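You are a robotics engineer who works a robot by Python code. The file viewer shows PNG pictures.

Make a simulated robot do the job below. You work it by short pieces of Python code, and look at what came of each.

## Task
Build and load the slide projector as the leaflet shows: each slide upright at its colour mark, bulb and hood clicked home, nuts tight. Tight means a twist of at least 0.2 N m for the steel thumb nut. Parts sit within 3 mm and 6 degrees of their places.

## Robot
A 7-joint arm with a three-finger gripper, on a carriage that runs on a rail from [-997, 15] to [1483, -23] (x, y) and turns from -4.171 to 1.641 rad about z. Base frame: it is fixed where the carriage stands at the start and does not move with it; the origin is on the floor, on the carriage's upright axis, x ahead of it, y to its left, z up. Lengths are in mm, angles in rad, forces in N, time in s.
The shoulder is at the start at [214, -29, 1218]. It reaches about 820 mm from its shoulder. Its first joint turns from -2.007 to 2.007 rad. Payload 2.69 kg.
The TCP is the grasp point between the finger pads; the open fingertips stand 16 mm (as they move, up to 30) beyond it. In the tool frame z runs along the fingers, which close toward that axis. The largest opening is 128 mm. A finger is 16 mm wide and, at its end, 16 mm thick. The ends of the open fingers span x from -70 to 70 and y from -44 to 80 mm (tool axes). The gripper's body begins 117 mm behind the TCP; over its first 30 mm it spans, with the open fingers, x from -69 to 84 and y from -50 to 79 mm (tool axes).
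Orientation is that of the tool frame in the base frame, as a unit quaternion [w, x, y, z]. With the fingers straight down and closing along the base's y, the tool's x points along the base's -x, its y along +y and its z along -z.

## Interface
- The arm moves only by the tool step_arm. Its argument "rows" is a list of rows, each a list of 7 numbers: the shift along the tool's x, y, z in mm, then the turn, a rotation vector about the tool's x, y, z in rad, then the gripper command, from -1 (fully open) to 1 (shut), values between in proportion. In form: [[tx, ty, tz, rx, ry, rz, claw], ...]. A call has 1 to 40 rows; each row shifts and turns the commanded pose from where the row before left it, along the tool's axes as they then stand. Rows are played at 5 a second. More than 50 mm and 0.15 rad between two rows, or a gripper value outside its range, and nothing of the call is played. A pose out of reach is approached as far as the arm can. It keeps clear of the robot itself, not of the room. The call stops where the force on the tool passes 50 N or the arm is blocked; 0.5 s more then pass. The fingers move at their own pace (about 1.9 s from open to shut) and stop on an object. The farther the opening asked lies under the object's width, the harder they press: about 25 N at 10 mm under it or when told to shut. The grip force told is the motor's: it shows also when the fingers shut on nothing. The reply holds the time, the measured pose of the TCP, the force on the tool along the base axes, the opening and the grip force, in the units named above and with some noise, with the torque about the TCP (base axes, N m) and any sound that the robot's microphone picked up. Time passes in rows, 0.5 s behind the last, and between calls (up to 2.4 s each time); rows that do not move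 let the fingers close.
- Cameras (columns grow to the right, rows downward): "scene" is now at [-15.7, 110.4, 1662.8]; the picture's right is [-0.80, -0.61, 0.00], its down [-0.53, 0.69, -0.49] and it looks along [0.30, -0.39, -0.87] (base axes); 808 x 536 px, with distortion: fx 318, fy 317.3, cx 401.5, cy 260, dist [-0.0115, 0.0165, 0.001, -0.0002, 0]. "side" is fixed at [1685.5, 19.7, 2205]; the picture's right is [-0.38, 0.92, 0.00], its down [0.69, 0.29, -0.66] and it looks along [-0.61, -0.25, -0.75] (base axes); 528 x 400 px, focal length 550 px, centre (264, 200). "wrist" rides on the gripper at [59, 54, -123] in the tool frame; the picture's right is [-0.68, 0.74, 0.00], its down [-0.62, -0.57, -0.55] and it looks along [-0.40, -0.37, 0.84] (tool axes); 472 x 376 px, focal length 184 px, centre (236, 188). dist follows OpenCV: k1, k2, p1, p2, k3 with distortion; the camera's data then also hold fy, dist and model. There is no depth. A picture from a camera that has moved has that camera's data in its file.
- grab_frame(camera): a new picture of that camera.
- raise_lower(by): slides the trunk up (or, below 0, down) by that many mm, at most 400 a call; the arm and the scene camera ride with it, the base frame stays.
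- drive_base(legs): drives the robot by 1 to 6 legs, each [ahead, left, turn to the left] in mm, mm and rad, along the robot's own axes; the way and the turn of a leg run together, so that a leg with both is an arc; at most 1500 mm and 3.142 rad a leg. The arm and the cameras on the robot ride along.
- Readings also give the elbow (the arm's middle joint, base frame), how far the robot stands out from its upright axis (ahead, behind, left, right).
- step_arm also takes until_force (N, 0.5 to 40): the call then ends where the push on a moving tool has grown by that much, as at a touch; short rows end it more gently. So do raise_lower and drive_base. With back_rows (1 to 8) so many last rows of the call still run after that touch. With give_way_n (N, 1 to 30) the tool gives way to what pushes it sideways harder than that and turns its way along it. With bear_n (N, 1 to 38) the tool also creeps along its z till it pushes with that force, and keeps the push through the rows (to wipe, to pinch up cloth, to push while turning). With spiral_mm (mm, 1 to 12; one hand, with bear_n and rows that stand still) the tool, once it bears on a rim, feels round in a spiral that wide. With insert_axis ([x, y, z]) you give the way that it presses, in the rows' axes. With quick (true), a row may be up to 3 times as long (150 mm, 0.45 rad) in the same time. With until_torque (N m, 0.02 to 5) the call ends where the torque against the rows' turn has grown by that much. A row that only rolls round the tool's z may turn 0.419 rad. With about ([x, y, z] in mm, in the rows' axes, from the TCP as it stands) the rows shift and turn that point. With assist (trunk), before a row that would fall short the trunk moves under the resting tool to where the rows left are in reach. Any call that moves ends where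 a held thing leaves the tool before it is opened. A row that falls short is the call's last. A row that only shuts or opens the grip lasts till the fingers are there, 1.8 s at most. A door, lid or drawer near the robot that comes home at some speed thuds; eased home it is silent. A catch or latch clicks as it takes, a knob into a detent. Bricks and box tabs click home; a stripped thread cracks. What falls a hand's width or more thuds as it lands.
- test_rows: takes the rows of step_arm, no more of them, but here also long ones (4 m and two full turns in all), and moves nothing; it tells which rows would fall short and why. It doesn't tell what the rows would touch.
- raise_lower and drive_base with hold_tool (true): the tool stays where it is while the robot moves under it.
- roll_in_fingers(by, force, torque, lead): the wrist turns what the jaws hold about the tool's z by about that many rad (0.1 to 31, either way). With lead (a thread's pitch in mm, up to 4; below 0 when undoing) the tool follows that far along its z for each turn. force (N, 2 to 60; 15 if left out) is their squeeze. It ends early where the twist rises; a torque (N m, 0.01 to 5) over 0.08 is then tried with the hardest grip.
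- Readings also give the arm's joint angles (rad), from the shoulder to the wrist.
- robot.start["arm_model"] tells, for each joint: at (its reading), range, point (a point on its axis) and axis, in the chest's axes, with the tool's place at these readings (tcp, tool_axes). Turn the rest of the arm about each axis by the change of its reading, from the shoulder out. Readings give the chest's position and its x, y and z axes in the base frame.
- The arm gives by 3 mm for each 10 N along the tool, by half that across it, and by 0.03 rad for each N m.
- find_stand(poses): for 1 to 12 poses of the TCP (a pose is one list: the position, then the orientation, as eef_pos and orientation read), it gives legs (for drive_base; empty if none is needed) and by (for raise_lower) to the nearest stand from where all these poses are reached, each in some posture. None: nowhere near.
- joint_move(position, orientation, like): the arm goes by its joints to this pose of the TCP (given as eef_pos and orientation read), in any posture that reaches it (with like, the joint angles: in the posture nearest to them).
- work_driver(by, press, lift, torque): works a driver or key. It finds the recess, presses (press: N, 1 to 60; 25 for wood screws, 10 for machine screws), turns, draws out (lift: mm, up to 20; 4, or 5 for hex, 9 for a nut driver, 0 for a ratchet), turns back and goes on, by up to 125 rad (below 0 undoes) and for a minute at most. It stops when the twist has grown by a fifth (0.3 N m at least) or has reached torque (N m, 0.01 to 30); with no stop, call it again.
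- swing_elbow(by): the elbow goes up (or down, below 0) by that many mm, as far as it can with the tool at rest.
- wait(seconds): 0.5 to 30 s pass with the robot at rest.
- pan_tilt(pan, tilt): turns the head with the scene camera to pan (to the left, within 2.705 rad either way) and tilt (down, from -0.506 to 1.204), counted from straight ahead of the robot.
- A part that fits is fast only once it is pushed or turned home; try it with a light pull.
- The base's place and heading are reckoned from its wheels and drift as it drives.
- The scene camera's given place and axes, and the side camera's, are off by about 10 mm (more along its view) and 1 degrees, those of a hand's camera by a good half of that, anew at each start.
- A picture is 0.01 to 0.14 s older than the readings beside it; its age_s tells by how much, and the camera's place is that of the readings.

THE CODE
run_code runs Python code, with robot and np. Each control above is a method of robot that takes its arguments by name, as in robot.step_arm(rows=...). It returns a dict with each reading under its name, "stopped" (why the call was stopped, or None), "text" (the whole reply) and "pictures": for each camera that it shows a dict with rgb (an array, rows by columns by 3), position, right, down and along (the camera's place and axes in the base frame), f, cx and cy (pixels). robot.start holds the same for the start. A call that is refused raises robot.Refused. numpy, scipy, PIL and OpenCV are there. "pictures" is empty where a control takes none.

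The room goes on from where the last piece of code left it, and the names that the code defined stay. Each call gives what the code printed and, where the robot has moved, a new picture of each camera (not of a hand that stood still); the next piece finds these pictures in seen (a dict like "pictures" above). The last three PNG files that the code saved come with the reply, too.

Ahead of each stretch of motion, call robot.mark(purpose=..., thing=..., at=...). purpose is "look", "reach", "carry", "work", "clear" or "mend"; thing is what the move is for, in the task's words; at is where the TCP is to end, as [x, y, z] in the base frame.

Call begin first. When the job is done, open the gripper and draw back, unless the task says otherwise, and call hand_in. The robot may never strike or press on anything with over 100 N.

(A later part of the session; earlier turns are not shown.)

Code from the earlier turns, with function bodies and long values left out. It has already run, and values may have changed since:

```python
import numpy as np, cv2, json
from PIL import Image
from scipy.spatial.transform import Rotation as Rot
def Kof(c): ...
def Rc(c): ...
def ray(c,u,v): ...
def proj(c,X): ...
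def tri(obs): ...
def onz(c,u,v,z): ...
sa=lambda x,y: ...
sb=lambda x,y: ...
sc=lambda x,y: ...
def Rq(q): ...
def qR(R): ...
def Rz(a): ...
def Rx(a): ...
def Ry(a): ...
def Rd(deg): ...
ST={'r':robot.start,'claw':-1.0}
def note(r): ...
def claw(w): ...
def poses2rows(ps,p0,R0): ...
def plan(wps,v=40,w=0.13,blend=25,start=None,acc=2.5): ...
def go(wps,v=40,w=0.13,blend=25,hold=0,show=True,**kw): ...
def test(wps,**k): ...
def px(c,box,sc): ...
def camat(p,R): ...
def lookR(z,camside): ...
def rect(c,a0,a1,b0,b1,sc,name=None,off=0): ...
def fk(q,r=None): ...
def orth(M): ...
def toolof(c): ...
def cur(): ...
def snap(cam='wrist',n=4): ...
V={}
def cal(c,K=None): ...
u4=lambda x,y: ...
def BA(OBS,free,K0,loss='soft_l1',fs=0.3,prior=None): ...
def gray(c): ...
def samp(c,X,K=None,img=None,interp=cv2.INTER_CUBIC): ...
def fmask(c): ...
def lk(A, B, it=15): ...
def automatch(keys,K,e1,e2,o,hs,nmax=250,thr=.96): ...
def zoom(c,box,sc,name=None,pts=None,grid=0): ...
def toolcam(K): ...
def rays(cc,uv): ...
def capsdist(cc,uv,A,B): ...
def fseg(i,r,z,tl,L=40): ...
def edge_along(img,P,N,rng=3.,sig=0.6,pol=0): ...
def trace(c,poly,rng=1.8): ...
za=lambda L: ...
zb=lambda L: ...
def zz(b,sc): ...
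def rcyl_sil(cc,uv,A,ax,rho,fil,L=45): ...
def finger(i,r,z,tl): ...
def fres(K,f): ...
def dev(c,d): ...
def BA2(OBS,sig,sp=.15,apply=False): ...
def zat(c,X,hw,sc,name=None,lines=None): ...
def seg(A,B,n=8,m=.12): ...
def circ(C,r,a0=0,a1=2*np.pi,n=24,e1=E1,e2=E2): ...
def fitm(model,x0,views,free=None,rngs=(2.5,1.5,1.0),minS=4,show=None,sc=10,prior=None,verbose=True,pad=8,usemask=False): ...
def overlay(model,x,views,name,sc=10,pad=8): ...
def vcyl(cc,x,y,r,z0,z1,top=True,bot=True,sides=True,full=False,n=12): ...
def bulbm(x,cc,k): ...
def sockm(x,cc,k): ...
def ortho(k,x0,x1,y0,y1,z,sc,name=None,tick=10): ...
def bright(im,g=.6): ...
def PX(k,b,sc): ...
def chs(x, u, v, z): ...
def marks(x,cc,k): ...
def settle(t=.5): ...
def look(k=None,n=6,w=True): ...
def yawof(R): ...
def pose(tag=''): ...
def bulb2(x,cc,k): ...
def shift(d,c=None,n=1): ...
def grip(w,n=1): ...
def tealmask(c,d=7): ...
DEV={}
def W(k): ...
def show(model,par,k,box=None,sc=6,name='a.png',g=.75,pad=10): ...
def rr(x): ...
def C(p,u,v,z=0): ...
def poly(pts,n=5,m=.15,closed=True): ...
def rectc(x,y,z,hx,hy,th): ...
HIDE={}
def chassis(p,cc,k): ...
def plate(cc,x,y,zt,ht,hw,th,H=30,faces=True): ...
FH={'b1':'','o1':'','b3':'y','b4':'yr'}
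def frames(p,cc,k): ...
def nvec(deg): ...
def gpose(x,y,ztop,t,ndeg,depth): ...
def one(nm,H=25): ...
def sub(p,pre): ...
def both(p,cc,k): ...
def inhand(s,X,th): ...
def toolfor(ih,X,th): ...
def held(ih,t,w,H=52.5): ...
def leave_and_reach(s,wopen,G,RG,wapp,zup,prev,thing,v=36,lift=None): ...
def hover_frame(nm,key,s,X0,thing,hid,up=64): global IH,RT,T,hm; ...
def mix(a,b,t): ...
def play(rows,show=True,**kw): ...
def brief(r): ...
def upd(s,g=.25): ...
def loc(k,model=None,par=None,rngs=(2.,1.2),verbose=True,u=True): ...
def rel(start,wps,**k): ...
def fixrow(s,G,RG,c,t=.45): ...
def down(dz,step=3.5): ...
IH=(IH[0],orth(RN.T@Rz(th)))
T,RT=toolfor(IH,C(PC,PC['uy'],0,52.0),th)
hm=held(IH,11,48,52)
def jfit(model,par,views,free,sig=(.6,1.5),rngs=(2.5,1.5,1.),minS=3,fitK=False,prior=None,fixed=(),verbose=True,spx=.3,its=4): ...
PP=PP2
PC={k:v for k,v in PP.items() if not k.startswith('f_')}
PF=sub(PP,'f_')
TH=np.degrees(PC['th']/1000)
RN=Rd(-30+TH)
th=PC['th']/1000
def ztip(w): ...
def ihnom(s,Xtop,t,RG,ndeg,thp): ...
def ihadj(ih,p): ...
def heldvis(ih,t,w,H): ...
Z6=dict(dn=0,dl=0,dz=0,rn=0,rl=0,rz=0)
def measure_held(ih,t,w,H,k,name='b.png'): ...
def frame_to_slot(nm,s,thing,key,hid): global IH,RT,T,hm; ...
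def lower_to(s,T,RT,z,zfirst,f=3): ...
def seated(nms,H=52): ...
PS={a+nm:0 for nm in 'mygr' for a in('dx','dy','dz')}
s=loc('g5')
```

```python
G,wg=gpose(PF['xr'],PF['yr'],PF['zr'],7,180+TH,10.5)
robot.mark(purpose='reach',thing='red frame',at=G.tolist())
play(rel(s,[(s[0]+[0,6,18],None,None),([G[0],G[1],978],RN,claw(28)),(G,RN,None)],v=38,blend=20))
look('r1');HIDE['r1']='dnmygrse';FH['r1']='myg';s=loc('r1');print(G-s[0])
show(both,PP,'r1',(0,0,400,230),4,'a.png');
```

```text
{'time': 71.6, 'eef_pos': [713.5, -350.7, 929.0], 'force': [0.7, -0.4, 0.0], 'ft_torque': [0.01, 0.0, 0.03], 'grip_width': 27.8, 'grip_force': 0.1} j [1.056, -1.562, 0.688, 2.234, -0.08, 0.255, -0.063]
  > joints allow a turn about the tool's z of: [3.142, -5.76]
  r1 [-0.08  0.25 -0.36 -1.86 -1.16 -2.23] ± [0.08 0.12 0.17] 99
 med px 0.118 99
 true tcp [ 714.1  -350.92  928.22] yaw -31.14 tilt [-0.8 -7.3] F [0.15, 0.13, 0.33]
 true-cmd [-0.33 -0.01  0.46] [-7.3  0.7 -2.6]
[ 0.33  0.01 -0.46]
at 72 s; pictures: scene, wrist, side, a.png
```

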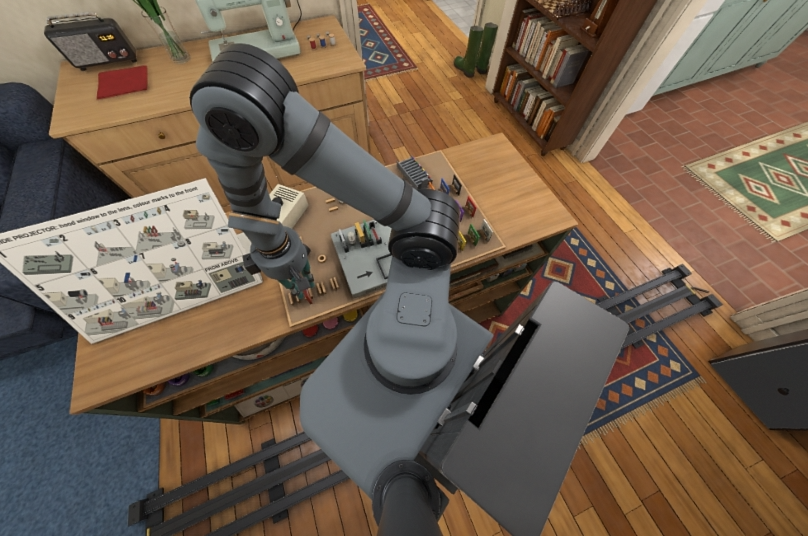

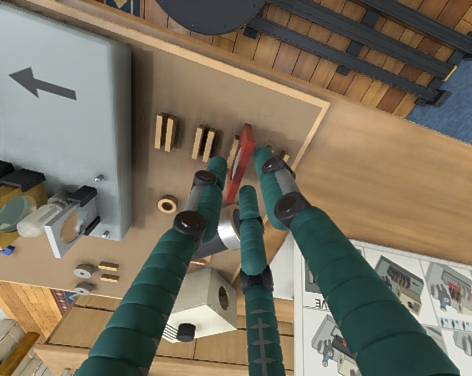

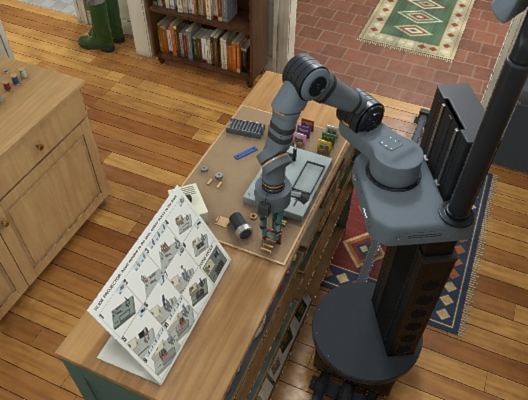

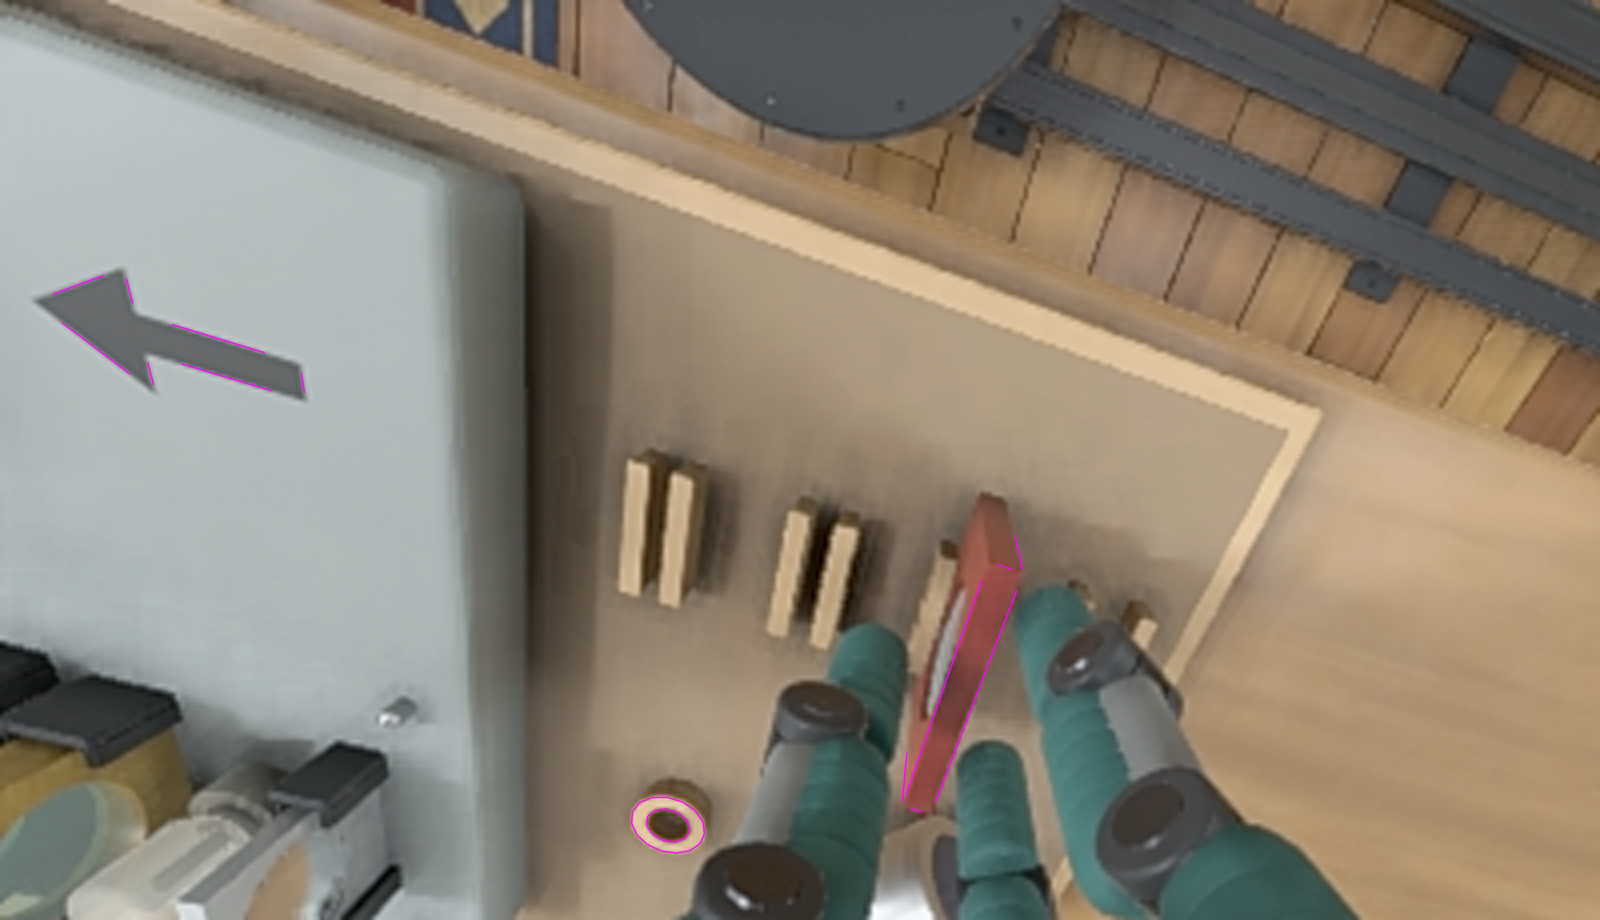

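```python
def ihnom(s,Xtop,t,RG,ndeg,thp):
    M=orth(RG.T@Rz(thp));rn=Rot.from_matrix(M.T@s[1].T@Rz(thp)).as_rotvec()[0];M=M@Rx(rn)
    q=M.T@(s[1].T@(np.array(Xtop,float)-s[0]));sg=np.sign(nvec(ndeg)@nvec(np.degrees(thp)))
    q[0]=sg*(t/6+2.67);return M@q,M
play(grip(17)+grip(2,2))
s=frame_to_slot('r',s,'red frame','r3','msygrw')
```

```text
{'time': 73.5, 'eef_pos': [713.4, -350.8, 928.9], 'force': [-0.7, 0.0, -0.4], 'ft_torque': [0.0, -0.01, 0.01], 'grip_width': 13.4, 'grip_force': 24.9} j [1.056, -1.564, 0.688, 2.234, -0.082, 0.255, -0.063]
  > mean force: [-0.14, -0.02, -0.06]
  > joints allow a turn about the tool's z of: [3.142, -5.76]
{'time': 76.7, 'eef_pos': [485.2, -439.3, 985.6], 'force': [0.5, 0.6, -0.8], 'ft_torque': [0.0, -0.03, 0.01], 'grip_width': 13.4, 'grip_force': 25.0} j [1.457, -1.178, 0.478, 2.224, -0.129, 0.501, -0.93]
  > joints allow a turn about the tool's z of: [3.84, -2.094]
  r3 [ 0.37 -0.6   0.55  1.14 -0.57  2.01] ± [0.2  0.14 0.17] 78
 med px 0.105 78
 true tcp [ 484.74 -439.79  985.6 ] yaw -30.92 tilt [ 3.9 -7.6] F [-0.16, 0.07, -0.35]
 true-cmd [0.36 0.19 0.82] [-0.3 -4.   1.2]
dn=-0.02±0.13 dl=0.10±0.18 dz=-0.01±0.54 rn=0.54±3.30 rl=-2.00±2.52 rz=-2.61±3.85
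 med px 0.123 39
to go [ -0.31  -0.27 -27.32] [-0.2  6.   1.4]
at 77 s; pictures: scene, wrist, side, b.png, a.png
```

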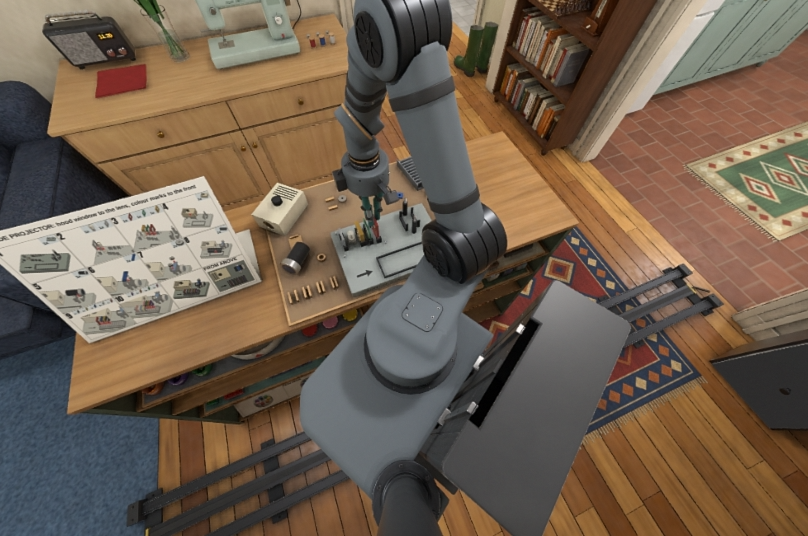

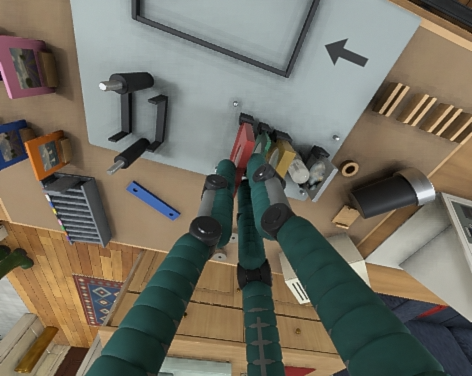

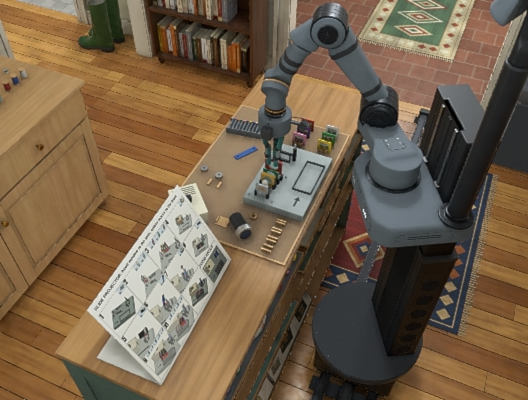

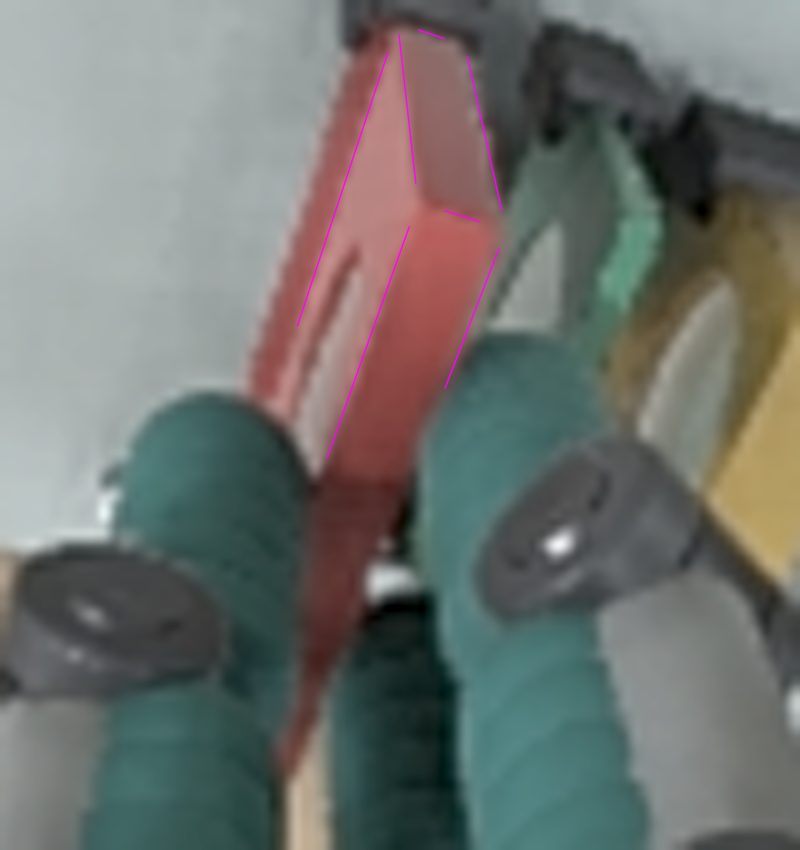

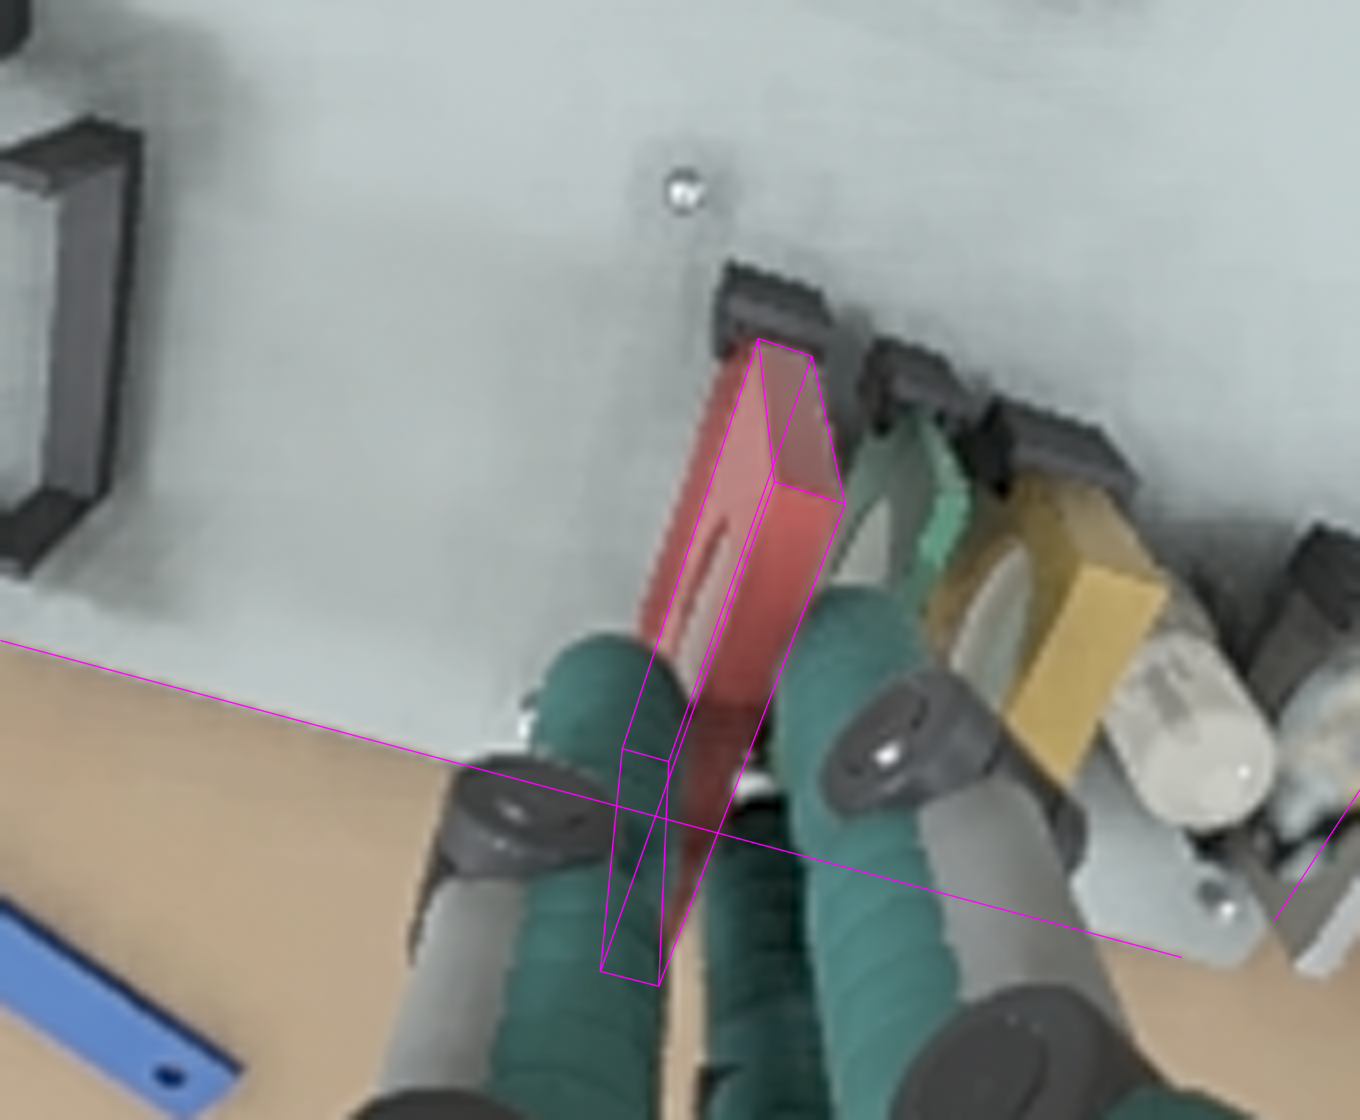

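```python
robot.mark(purpose='carry',thing='red frame',at=[T[0],T[1],969])
r=lower_to(s,T,RT,968.8,T[2]+24.5)
if not r['stopped']:
    robot.mark(purpose='clear',thing='red frame',at=[T[0],T[1],969])
    play(grip(21),show=False)
look('r5');HIDE['r5']='msygrw';FH['r5']='gmry';s=loc('r5')
show(seated('mygr'),PS,'r5',(190,100,350,220),7,'a.png');
a=lambda k,x,y:(cal(W(k)),x,y)
print(tri([a('b3',94.2,162),a('b4',51.3,180),a('b6',58,219)]),tri([a('b3',53.5,215),a('b4',9.5,236),a('b6',31,255)]))
Image.fromarray(np.hstack([zoom(V['b6'],(20,180,180,310),6),zoom(V['b3'],(40,130,200,260),6)])).save('b.png')
Image.fromarray(np.hstack([zoom(V['m3'],(80,195,200,290),7),zoom(V['r1'],(150,255,270,350),7)])).save('c.png')
```

```text
{'time': 78.7, 'eef_pos': [484.7, -441.4, 970.1], 'force': [-0.7, 0.5, -2.1], 'ft_torque': [0.07, -0.02, 0.01], 'grip_width': 13.4, 'grip_force': 24.8} j [1.461, -1.182, 0.532, 2.227, -0.11, 0.435, -0.915]
  > joints allow a turn about the tool's z of: [4.014, -2.094]
  r5 [ 0.59 -0.69 -0.18 -0.4  -0.97  0.04] ± [0.18 0.13 0.14] 83
 med px 0.084 83
 true tcp [ 484.1  -441.48  969.17] yaw -30.91 tilt [ 2.4 -7.1] F [-0.3, -0.28, 0.36]
 true-cmd [-0.19 -1.37  0.37] [ 0.6 -5.4 -1. ]
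(array([ 632.97, -651.68,  914.3 ]), [[-0.2, -0.4], [-0.6, 0.7], [0.6, -0.2]]) (array([ 691.02, -709.88,  921.73]), [[0.7, -1.2], [0.7, 2.6], [-1.1, -0.7]])
at 80 s; pictures: scene, wrist, side, a.png, b.png, c.png
```

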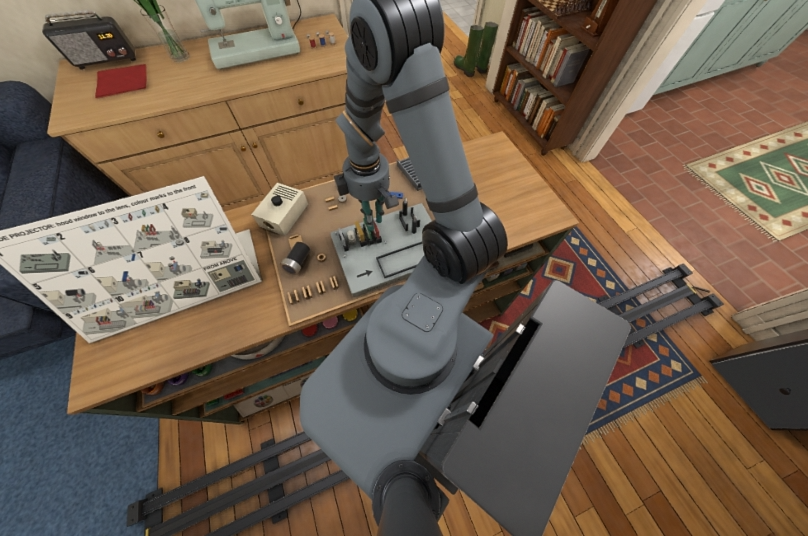

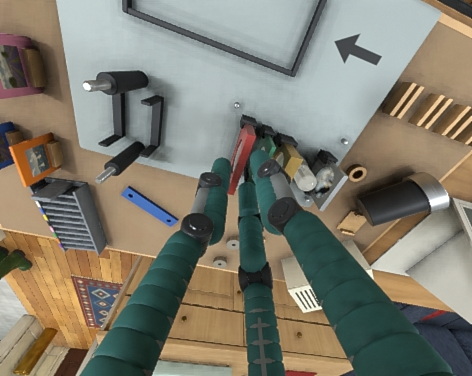

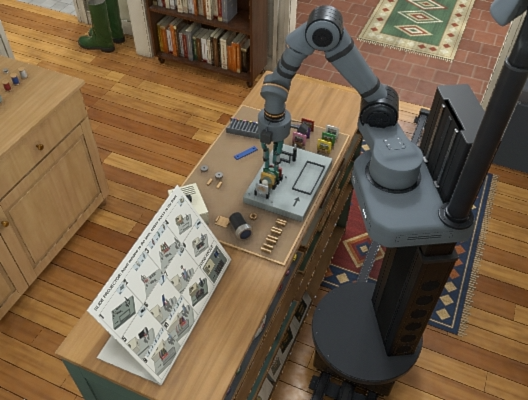

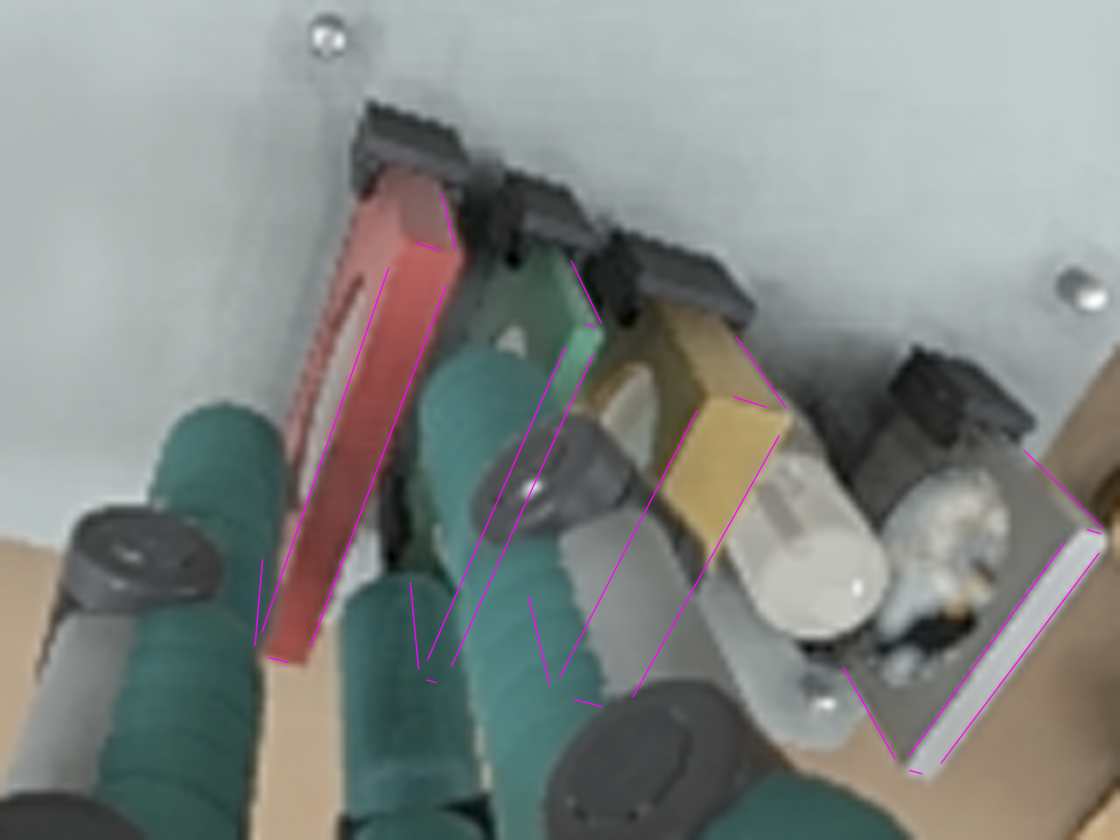

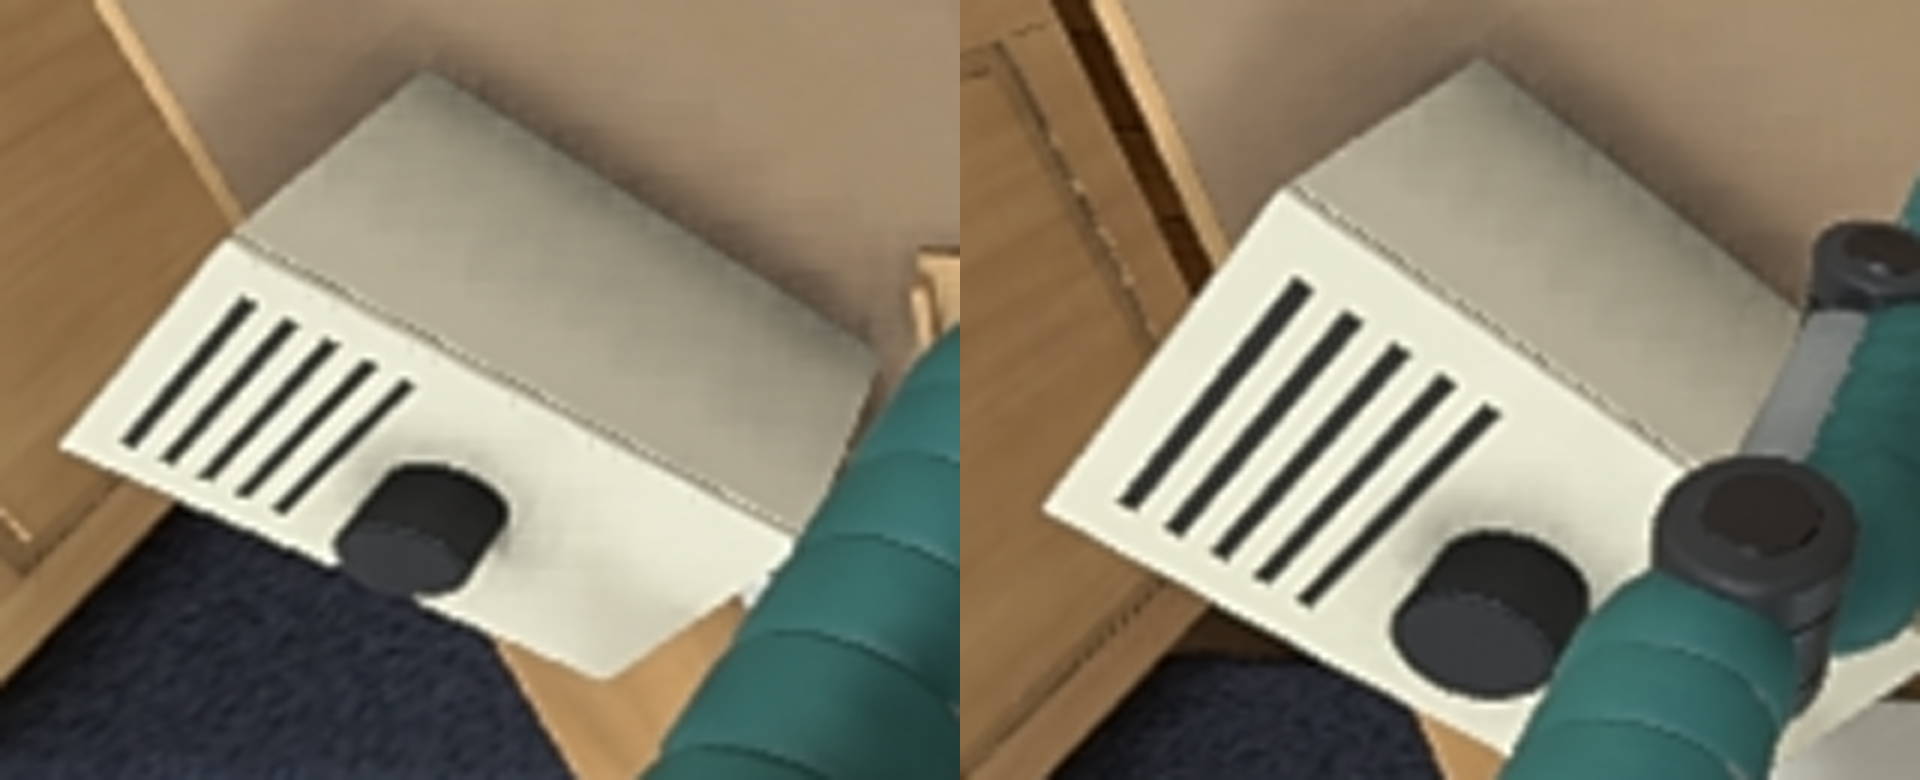

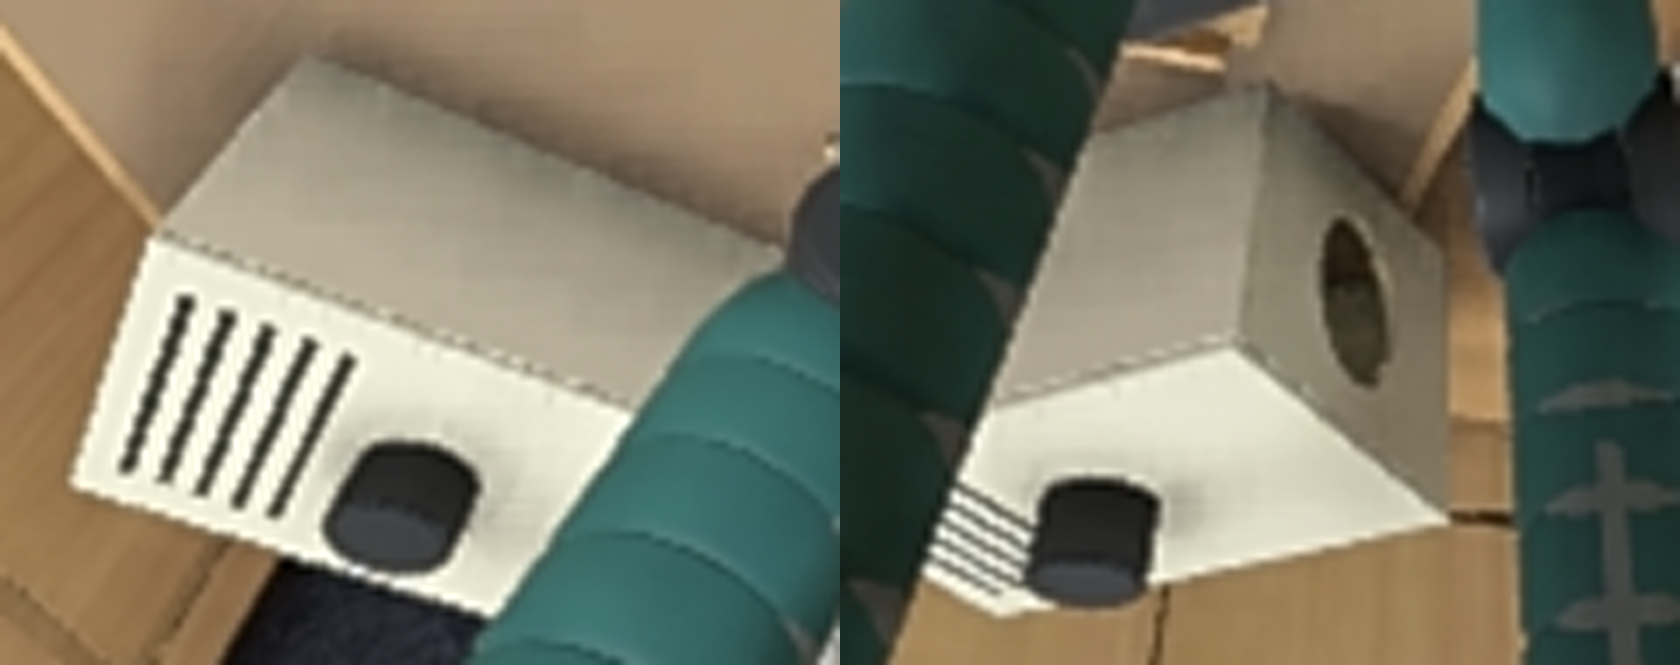

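```python
def boxedges(cc,X,M,hx,hy,H,top=True,bottom=True,n=10):
    """visible edges of a box whose top middle is X"""
    l=M.T@(cc['position']-X);Q=lambda i,j,h:X+M@[i*hx,j*hy,-h];cs=[(1,1),(-1,1),(-1,-1),(1,-1)];vis=[l[1]>hy,l[0]<-hx,l[1]<-hy,l[0]>hx];out=[]
    for i in range(4):
        a,b=cs[i],cs[(i+1)%4]
        if top: out.append(seg(Q(*a,0),Q(*b,0),n,.07))
        if vis[i] and bottom: out.append(seg(Q(*a,H),Q(*b,H),n,.07))
        if vis[i]!=vis[i-1]: out.append(seg(Q(*a,0),Q(*a,H),max(4,n//2),.12))
    return out
def hoodat(p,cc,X,M,knob=True,bottom=True):
    out=boxedges(cc,X,M,p['hl'],p['hw'],p['H'],bottom=bottom)
    for i in range(5):
        for e in(-1,1):
            u=p['s0']+i*p['sp']+e*p['sw'];out.append(seg(X+M@[u,-30,0],X+M@[u,30,0],5,0))
    if knob:
        c0=X+M@[p['ku'],p['kv'],0];out+=vcyl(cc,c0[0],c0[1],p['kr'],c0[2],c0[2]+p['kh'],n=8)
    return out
def hood(p,cc,k): return hoodat(p,cc,np.array([p['x'],p['y'],p['z']]),Rz(p['a']/1000))
a=PX('b6',(20,180),6);b=PX('b3',(40,130),6);c=PX('m3',(80,195),7);d=PX('r1',(150,255),7)
A_=tri([a(232,236),b(1288-960,186),c(155,232)]);B_=tri([a(60,445),b(1043-960,512),c(70,487),d(1000-840,618)]);print(A_,B_)
print(tri([a(605,680),d(1448-840,520)]),onz(*d(1238-840,345),A_[0][2]),tri([a(425,68),b(1480-960,57),c(312,53)]))
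print([onz(*b(x-960,y),A_[0][2]) for x,y in((1300,282),(1492,410),(1127,503),(1307,603))])
```

```text
(array([ 631.57, -649.85,  916.61]), [[0.9, 0.3], [-1.0, -0.3], [-0.1, -0.1]]) (array([ 695.18, -714.99,  919.48]), [[0.9, 0.8], [-1.1, -0.3], [-0.2, -0.5], [0.1, -0.1]])
(array([ 789.75, -624.92,  918.06]), [[0.0, -0.1], [0.0, 0.1]]) [ 726.44 -560.12  916.61] (array([ 631.49, -649.95,  858.88]), [[1.4, 0.4], [-0.4, 0.1], [-0.9, -0.3]])
[array([ 648.35, -653.47,  916.61]), array([ 672.24, -630.34,  916.61]), array([ 695.53, -701.57,  916.61]), array([ 719.71, -678.61,  916.61])]
at 80 s; pictures: none, as the robot has not moved
```

```python
PH=dict(x=710.7,y=-637.5,z=917.5,a=760,hl=65.4,hw=45.5,H=59,s0=-56.5,sp=8.2,sw=1.5,ku=0,kv=0,kr=13,kh=15)
vw=['o1','b1','b3','b4','b6','m3','r1','g1','y2','m1']
PH,_=jfit(hood,PH,vw,list(PH),fixed=vw,rngs=(1.6,1.2,1))
Image.fromarray(np.hstack([show(hood,PH,'b6',(20,180,180,310),6,None),show(hood,PH,'r1',(130,230,290,360),6,None)])).save('a.png')
PIN={}
for nm,X in dict(FL=[586.8,-401.2,895],BL=[585.7,-481.3,895],FR=[465.7,-400,895],BR=[464.1,-480.6,895]).items():
    ims=[zat(W(k),X,9,14)[0] for k in('b3','b6','m1','m3','y3','g1','r1','r5')];PIN[nm]=np.hstack(ims)
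Image.fromarray(np.vstack(list(PIN.values()))).save('b.png')
```

```text
x=709.27±0.06 y=-635.90±0.08 z=919.14±0.04 a=770.37±0.72 hl=65.74±0.04 hw=46.38±0.07 H=58.86±0.10 s0=-55.87±0.05 sp=8.02±0.02 sw=1.56±0.02 ku=0.18±0.06 kv=-0.20±0.11 kr=13.50±0.04 kh=15.23±0.10
 med px 0.142 908
at 80 s; pictures: a.png
```

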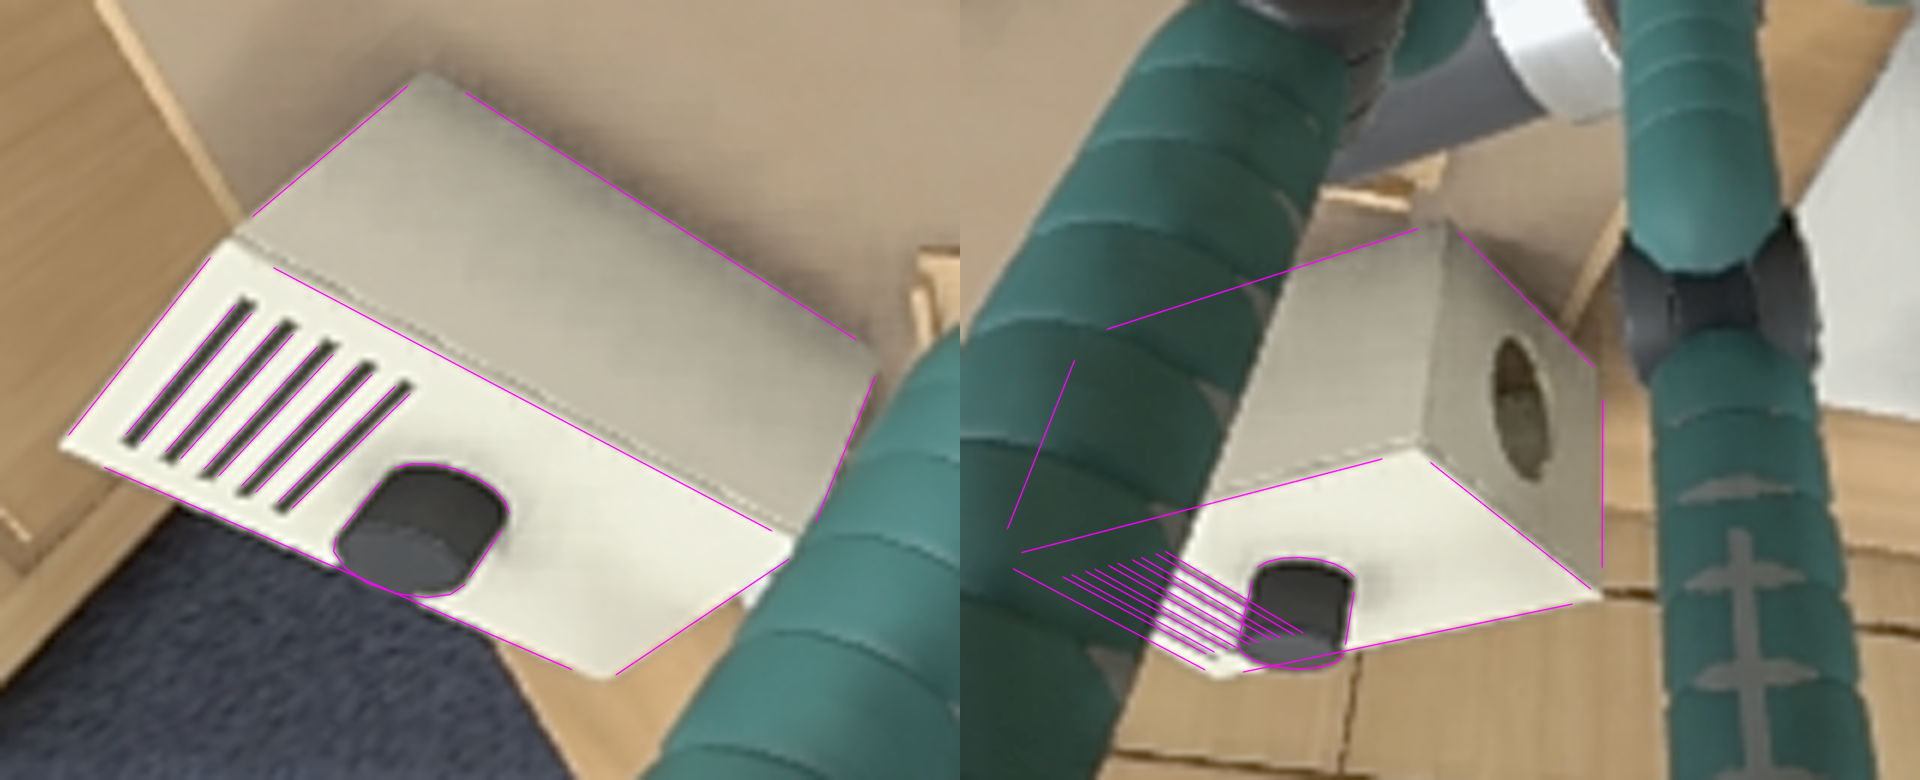

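```python
Image.fromarray(cv2.resize(np.vstack(list(PIN.values())),None,fx=.9,fy=.9,interpolation=cv2.INTER_AREA)).save('b.png')
```

```text
at 80 s; pictures: b.png
```

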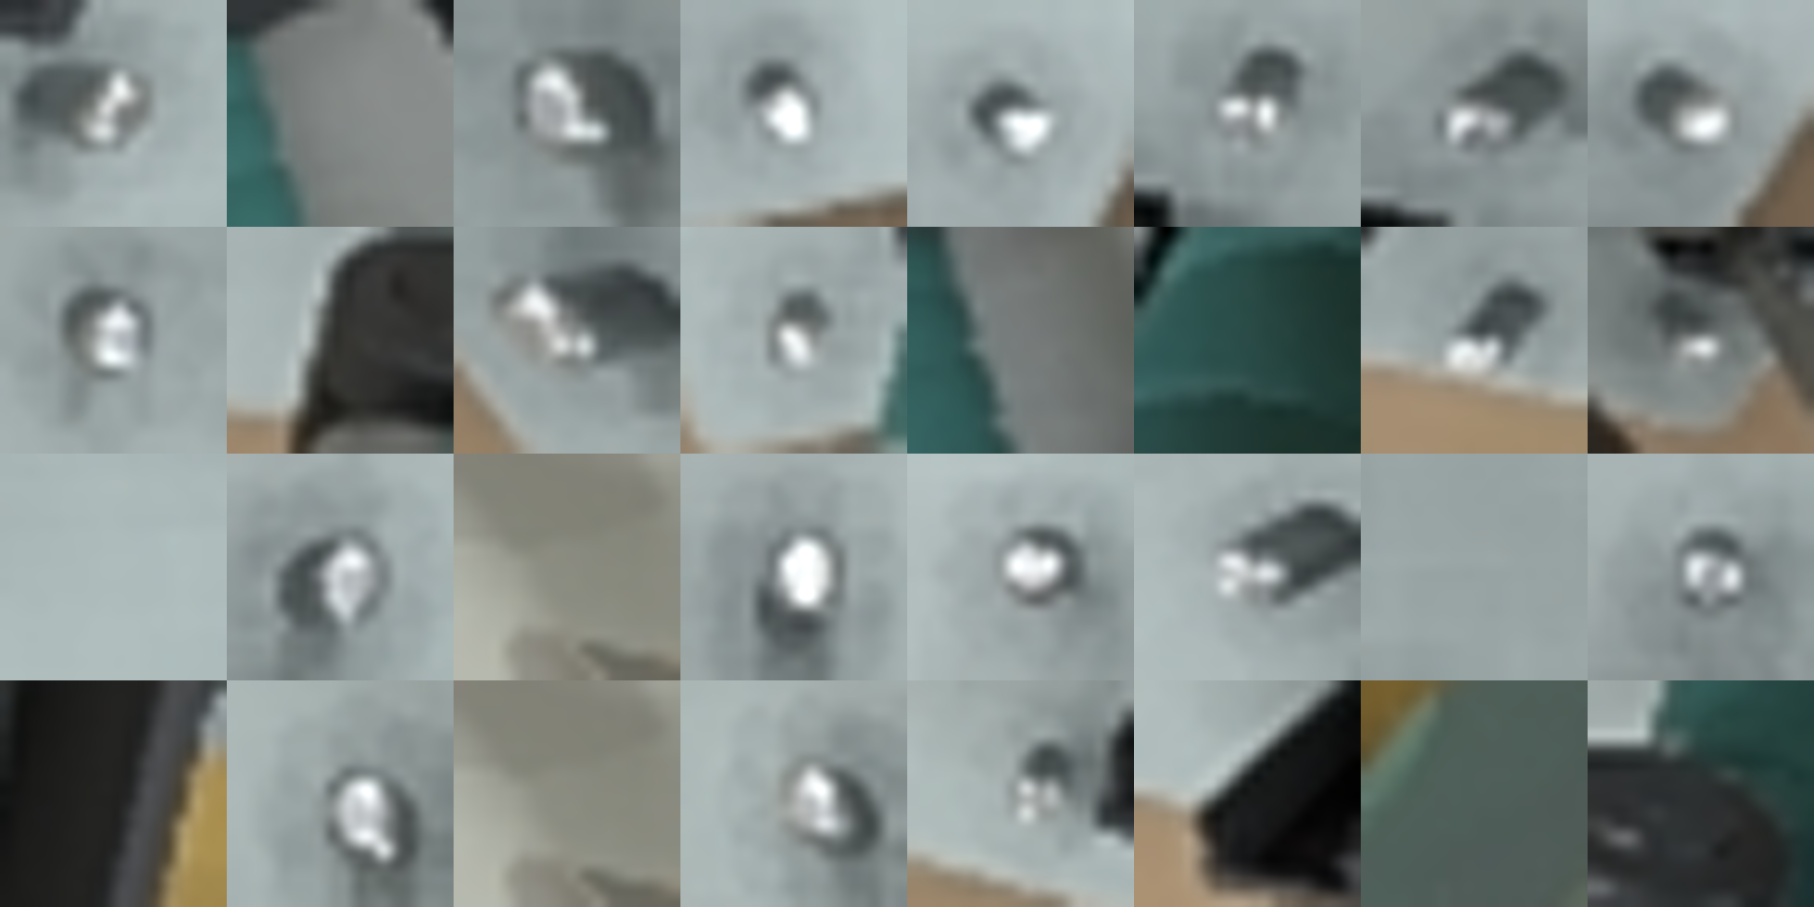

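```python
PV=dict(b3='FL BL',b4='FL BL',b6='FR BR',b7='FR BR',m1='FL BL',m3='FL BL FR BR',m4='FL BL FR BR',y3='FL FR BR',y4='FL FR BR',g1='FL FR',r1='FL BL',r5='FL FR',g3='FL FR BR',y1='FL')
def pins(p,cc,k):
    out=[]
    for nm in PV[k].split():
        X=C(PC,p['u']+(p['a'] if nm[1]=='L' else -p['a']),p['v']+(p['b'] if nm[0]=='F' else -p['b']))
        out+=vcyl(cc,X[0],X[1],p['r'],X[2],X[2]+5.5,top=False,n=8)
    return out
vw=[k for k in PV if k in DEV]
PN,_=jfit(pins,dict(u=-24.3,v=0,a=60.5,b=40.2,r=2.5),vw,['u','v','a','b','r'],fixed=vw,rngs=(1.2,.9),minS=2)
print(C(PC,PN['u'],PN['v']))
Image.fromarray(np.hstack([show(pins,PN,'m3',(160,5,290,180),6,None),show(pins,PN,'b4',(270,0,400,175),6,None)])).save('a.png')
for y in(-30,-90,-150): print(y,robot.find_stand(poses=[[709.4,-635.9,948]+qR(Rd(y))])['text'].replace('\n',' '))
```

```text
u=-24.33±0.02 v=-0.21±0.03 a=60.21±0.02 b=40.11±0.03 r=2.31±0.02
 med px 0.188 469
[ 525.54 -440.89  888.04]
-30 legs: [[86.4, 150.8, 0.0], [0.0, 0.0, 0.524]] by: 0.0
-90 legs: [[86.4, 150.8, 0.0], [0.0, 0.0, 0.524]] by: 0.0
-150 legs: [[86.4, 150.8, 0.0], [0.0, 0.0, 0.524]] by: 0.0
at 80 s; pictures: scene, wrist, side, a.png
```

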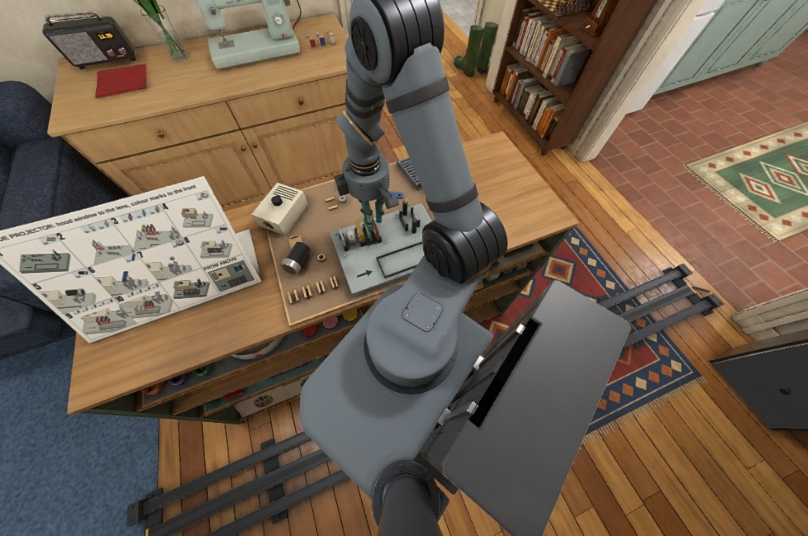

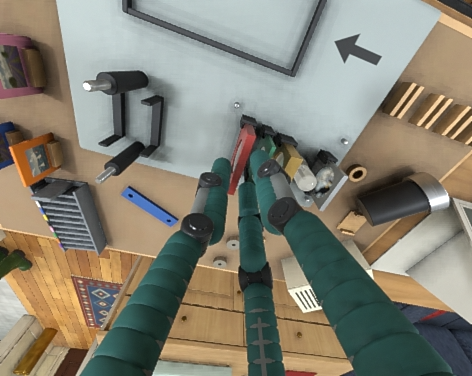

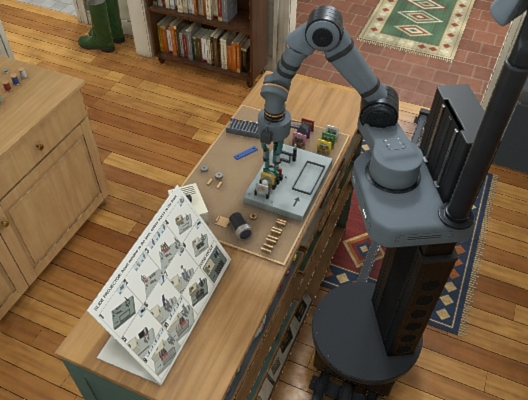

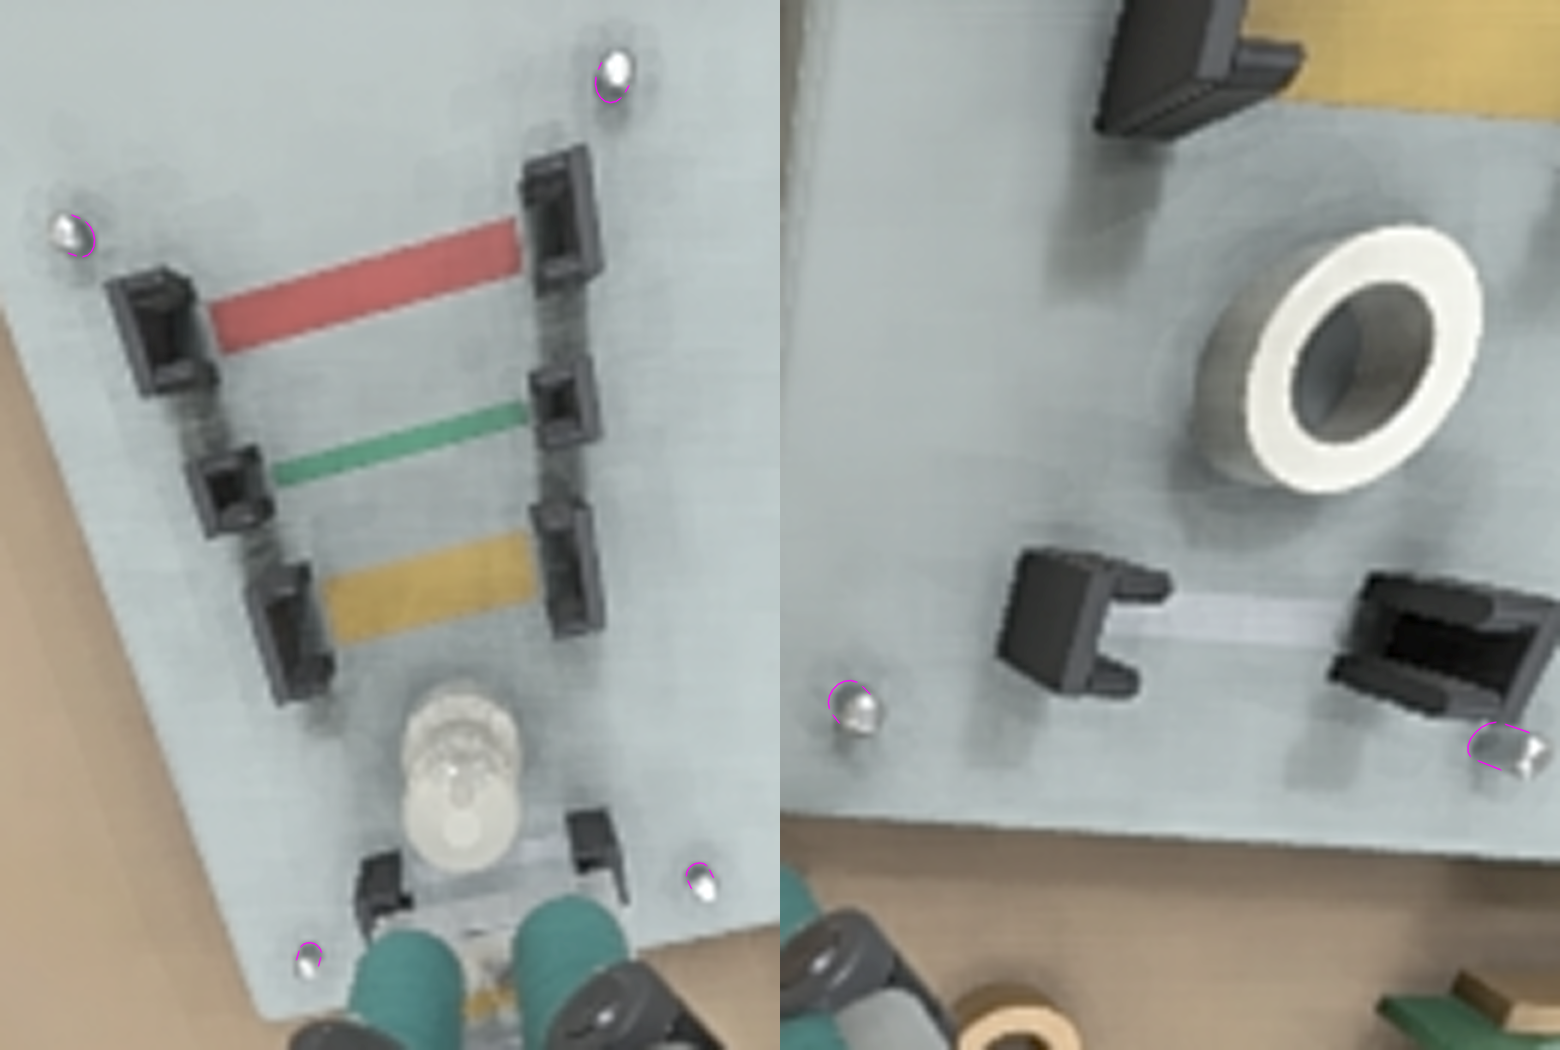

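```python
def toC(X):
    d=Rz(-th)@(np.array(X,float)-[PC['X'],PC['Y'],PC['Z']]);return d
Image.fromarray(bright(zoom(V['y3'],(10,0,280,180),7))).save('a.png')
Image.fromarray(bright(zoom(V['r5'],(60,0,330,195),7))).save('b.png')
Image.fromarray(bright(zoom(V['o1'],(25,5,185,185),9))).save('c.png')
```

```text
at 80 s; pictures: a.png, b.png, c.png
```

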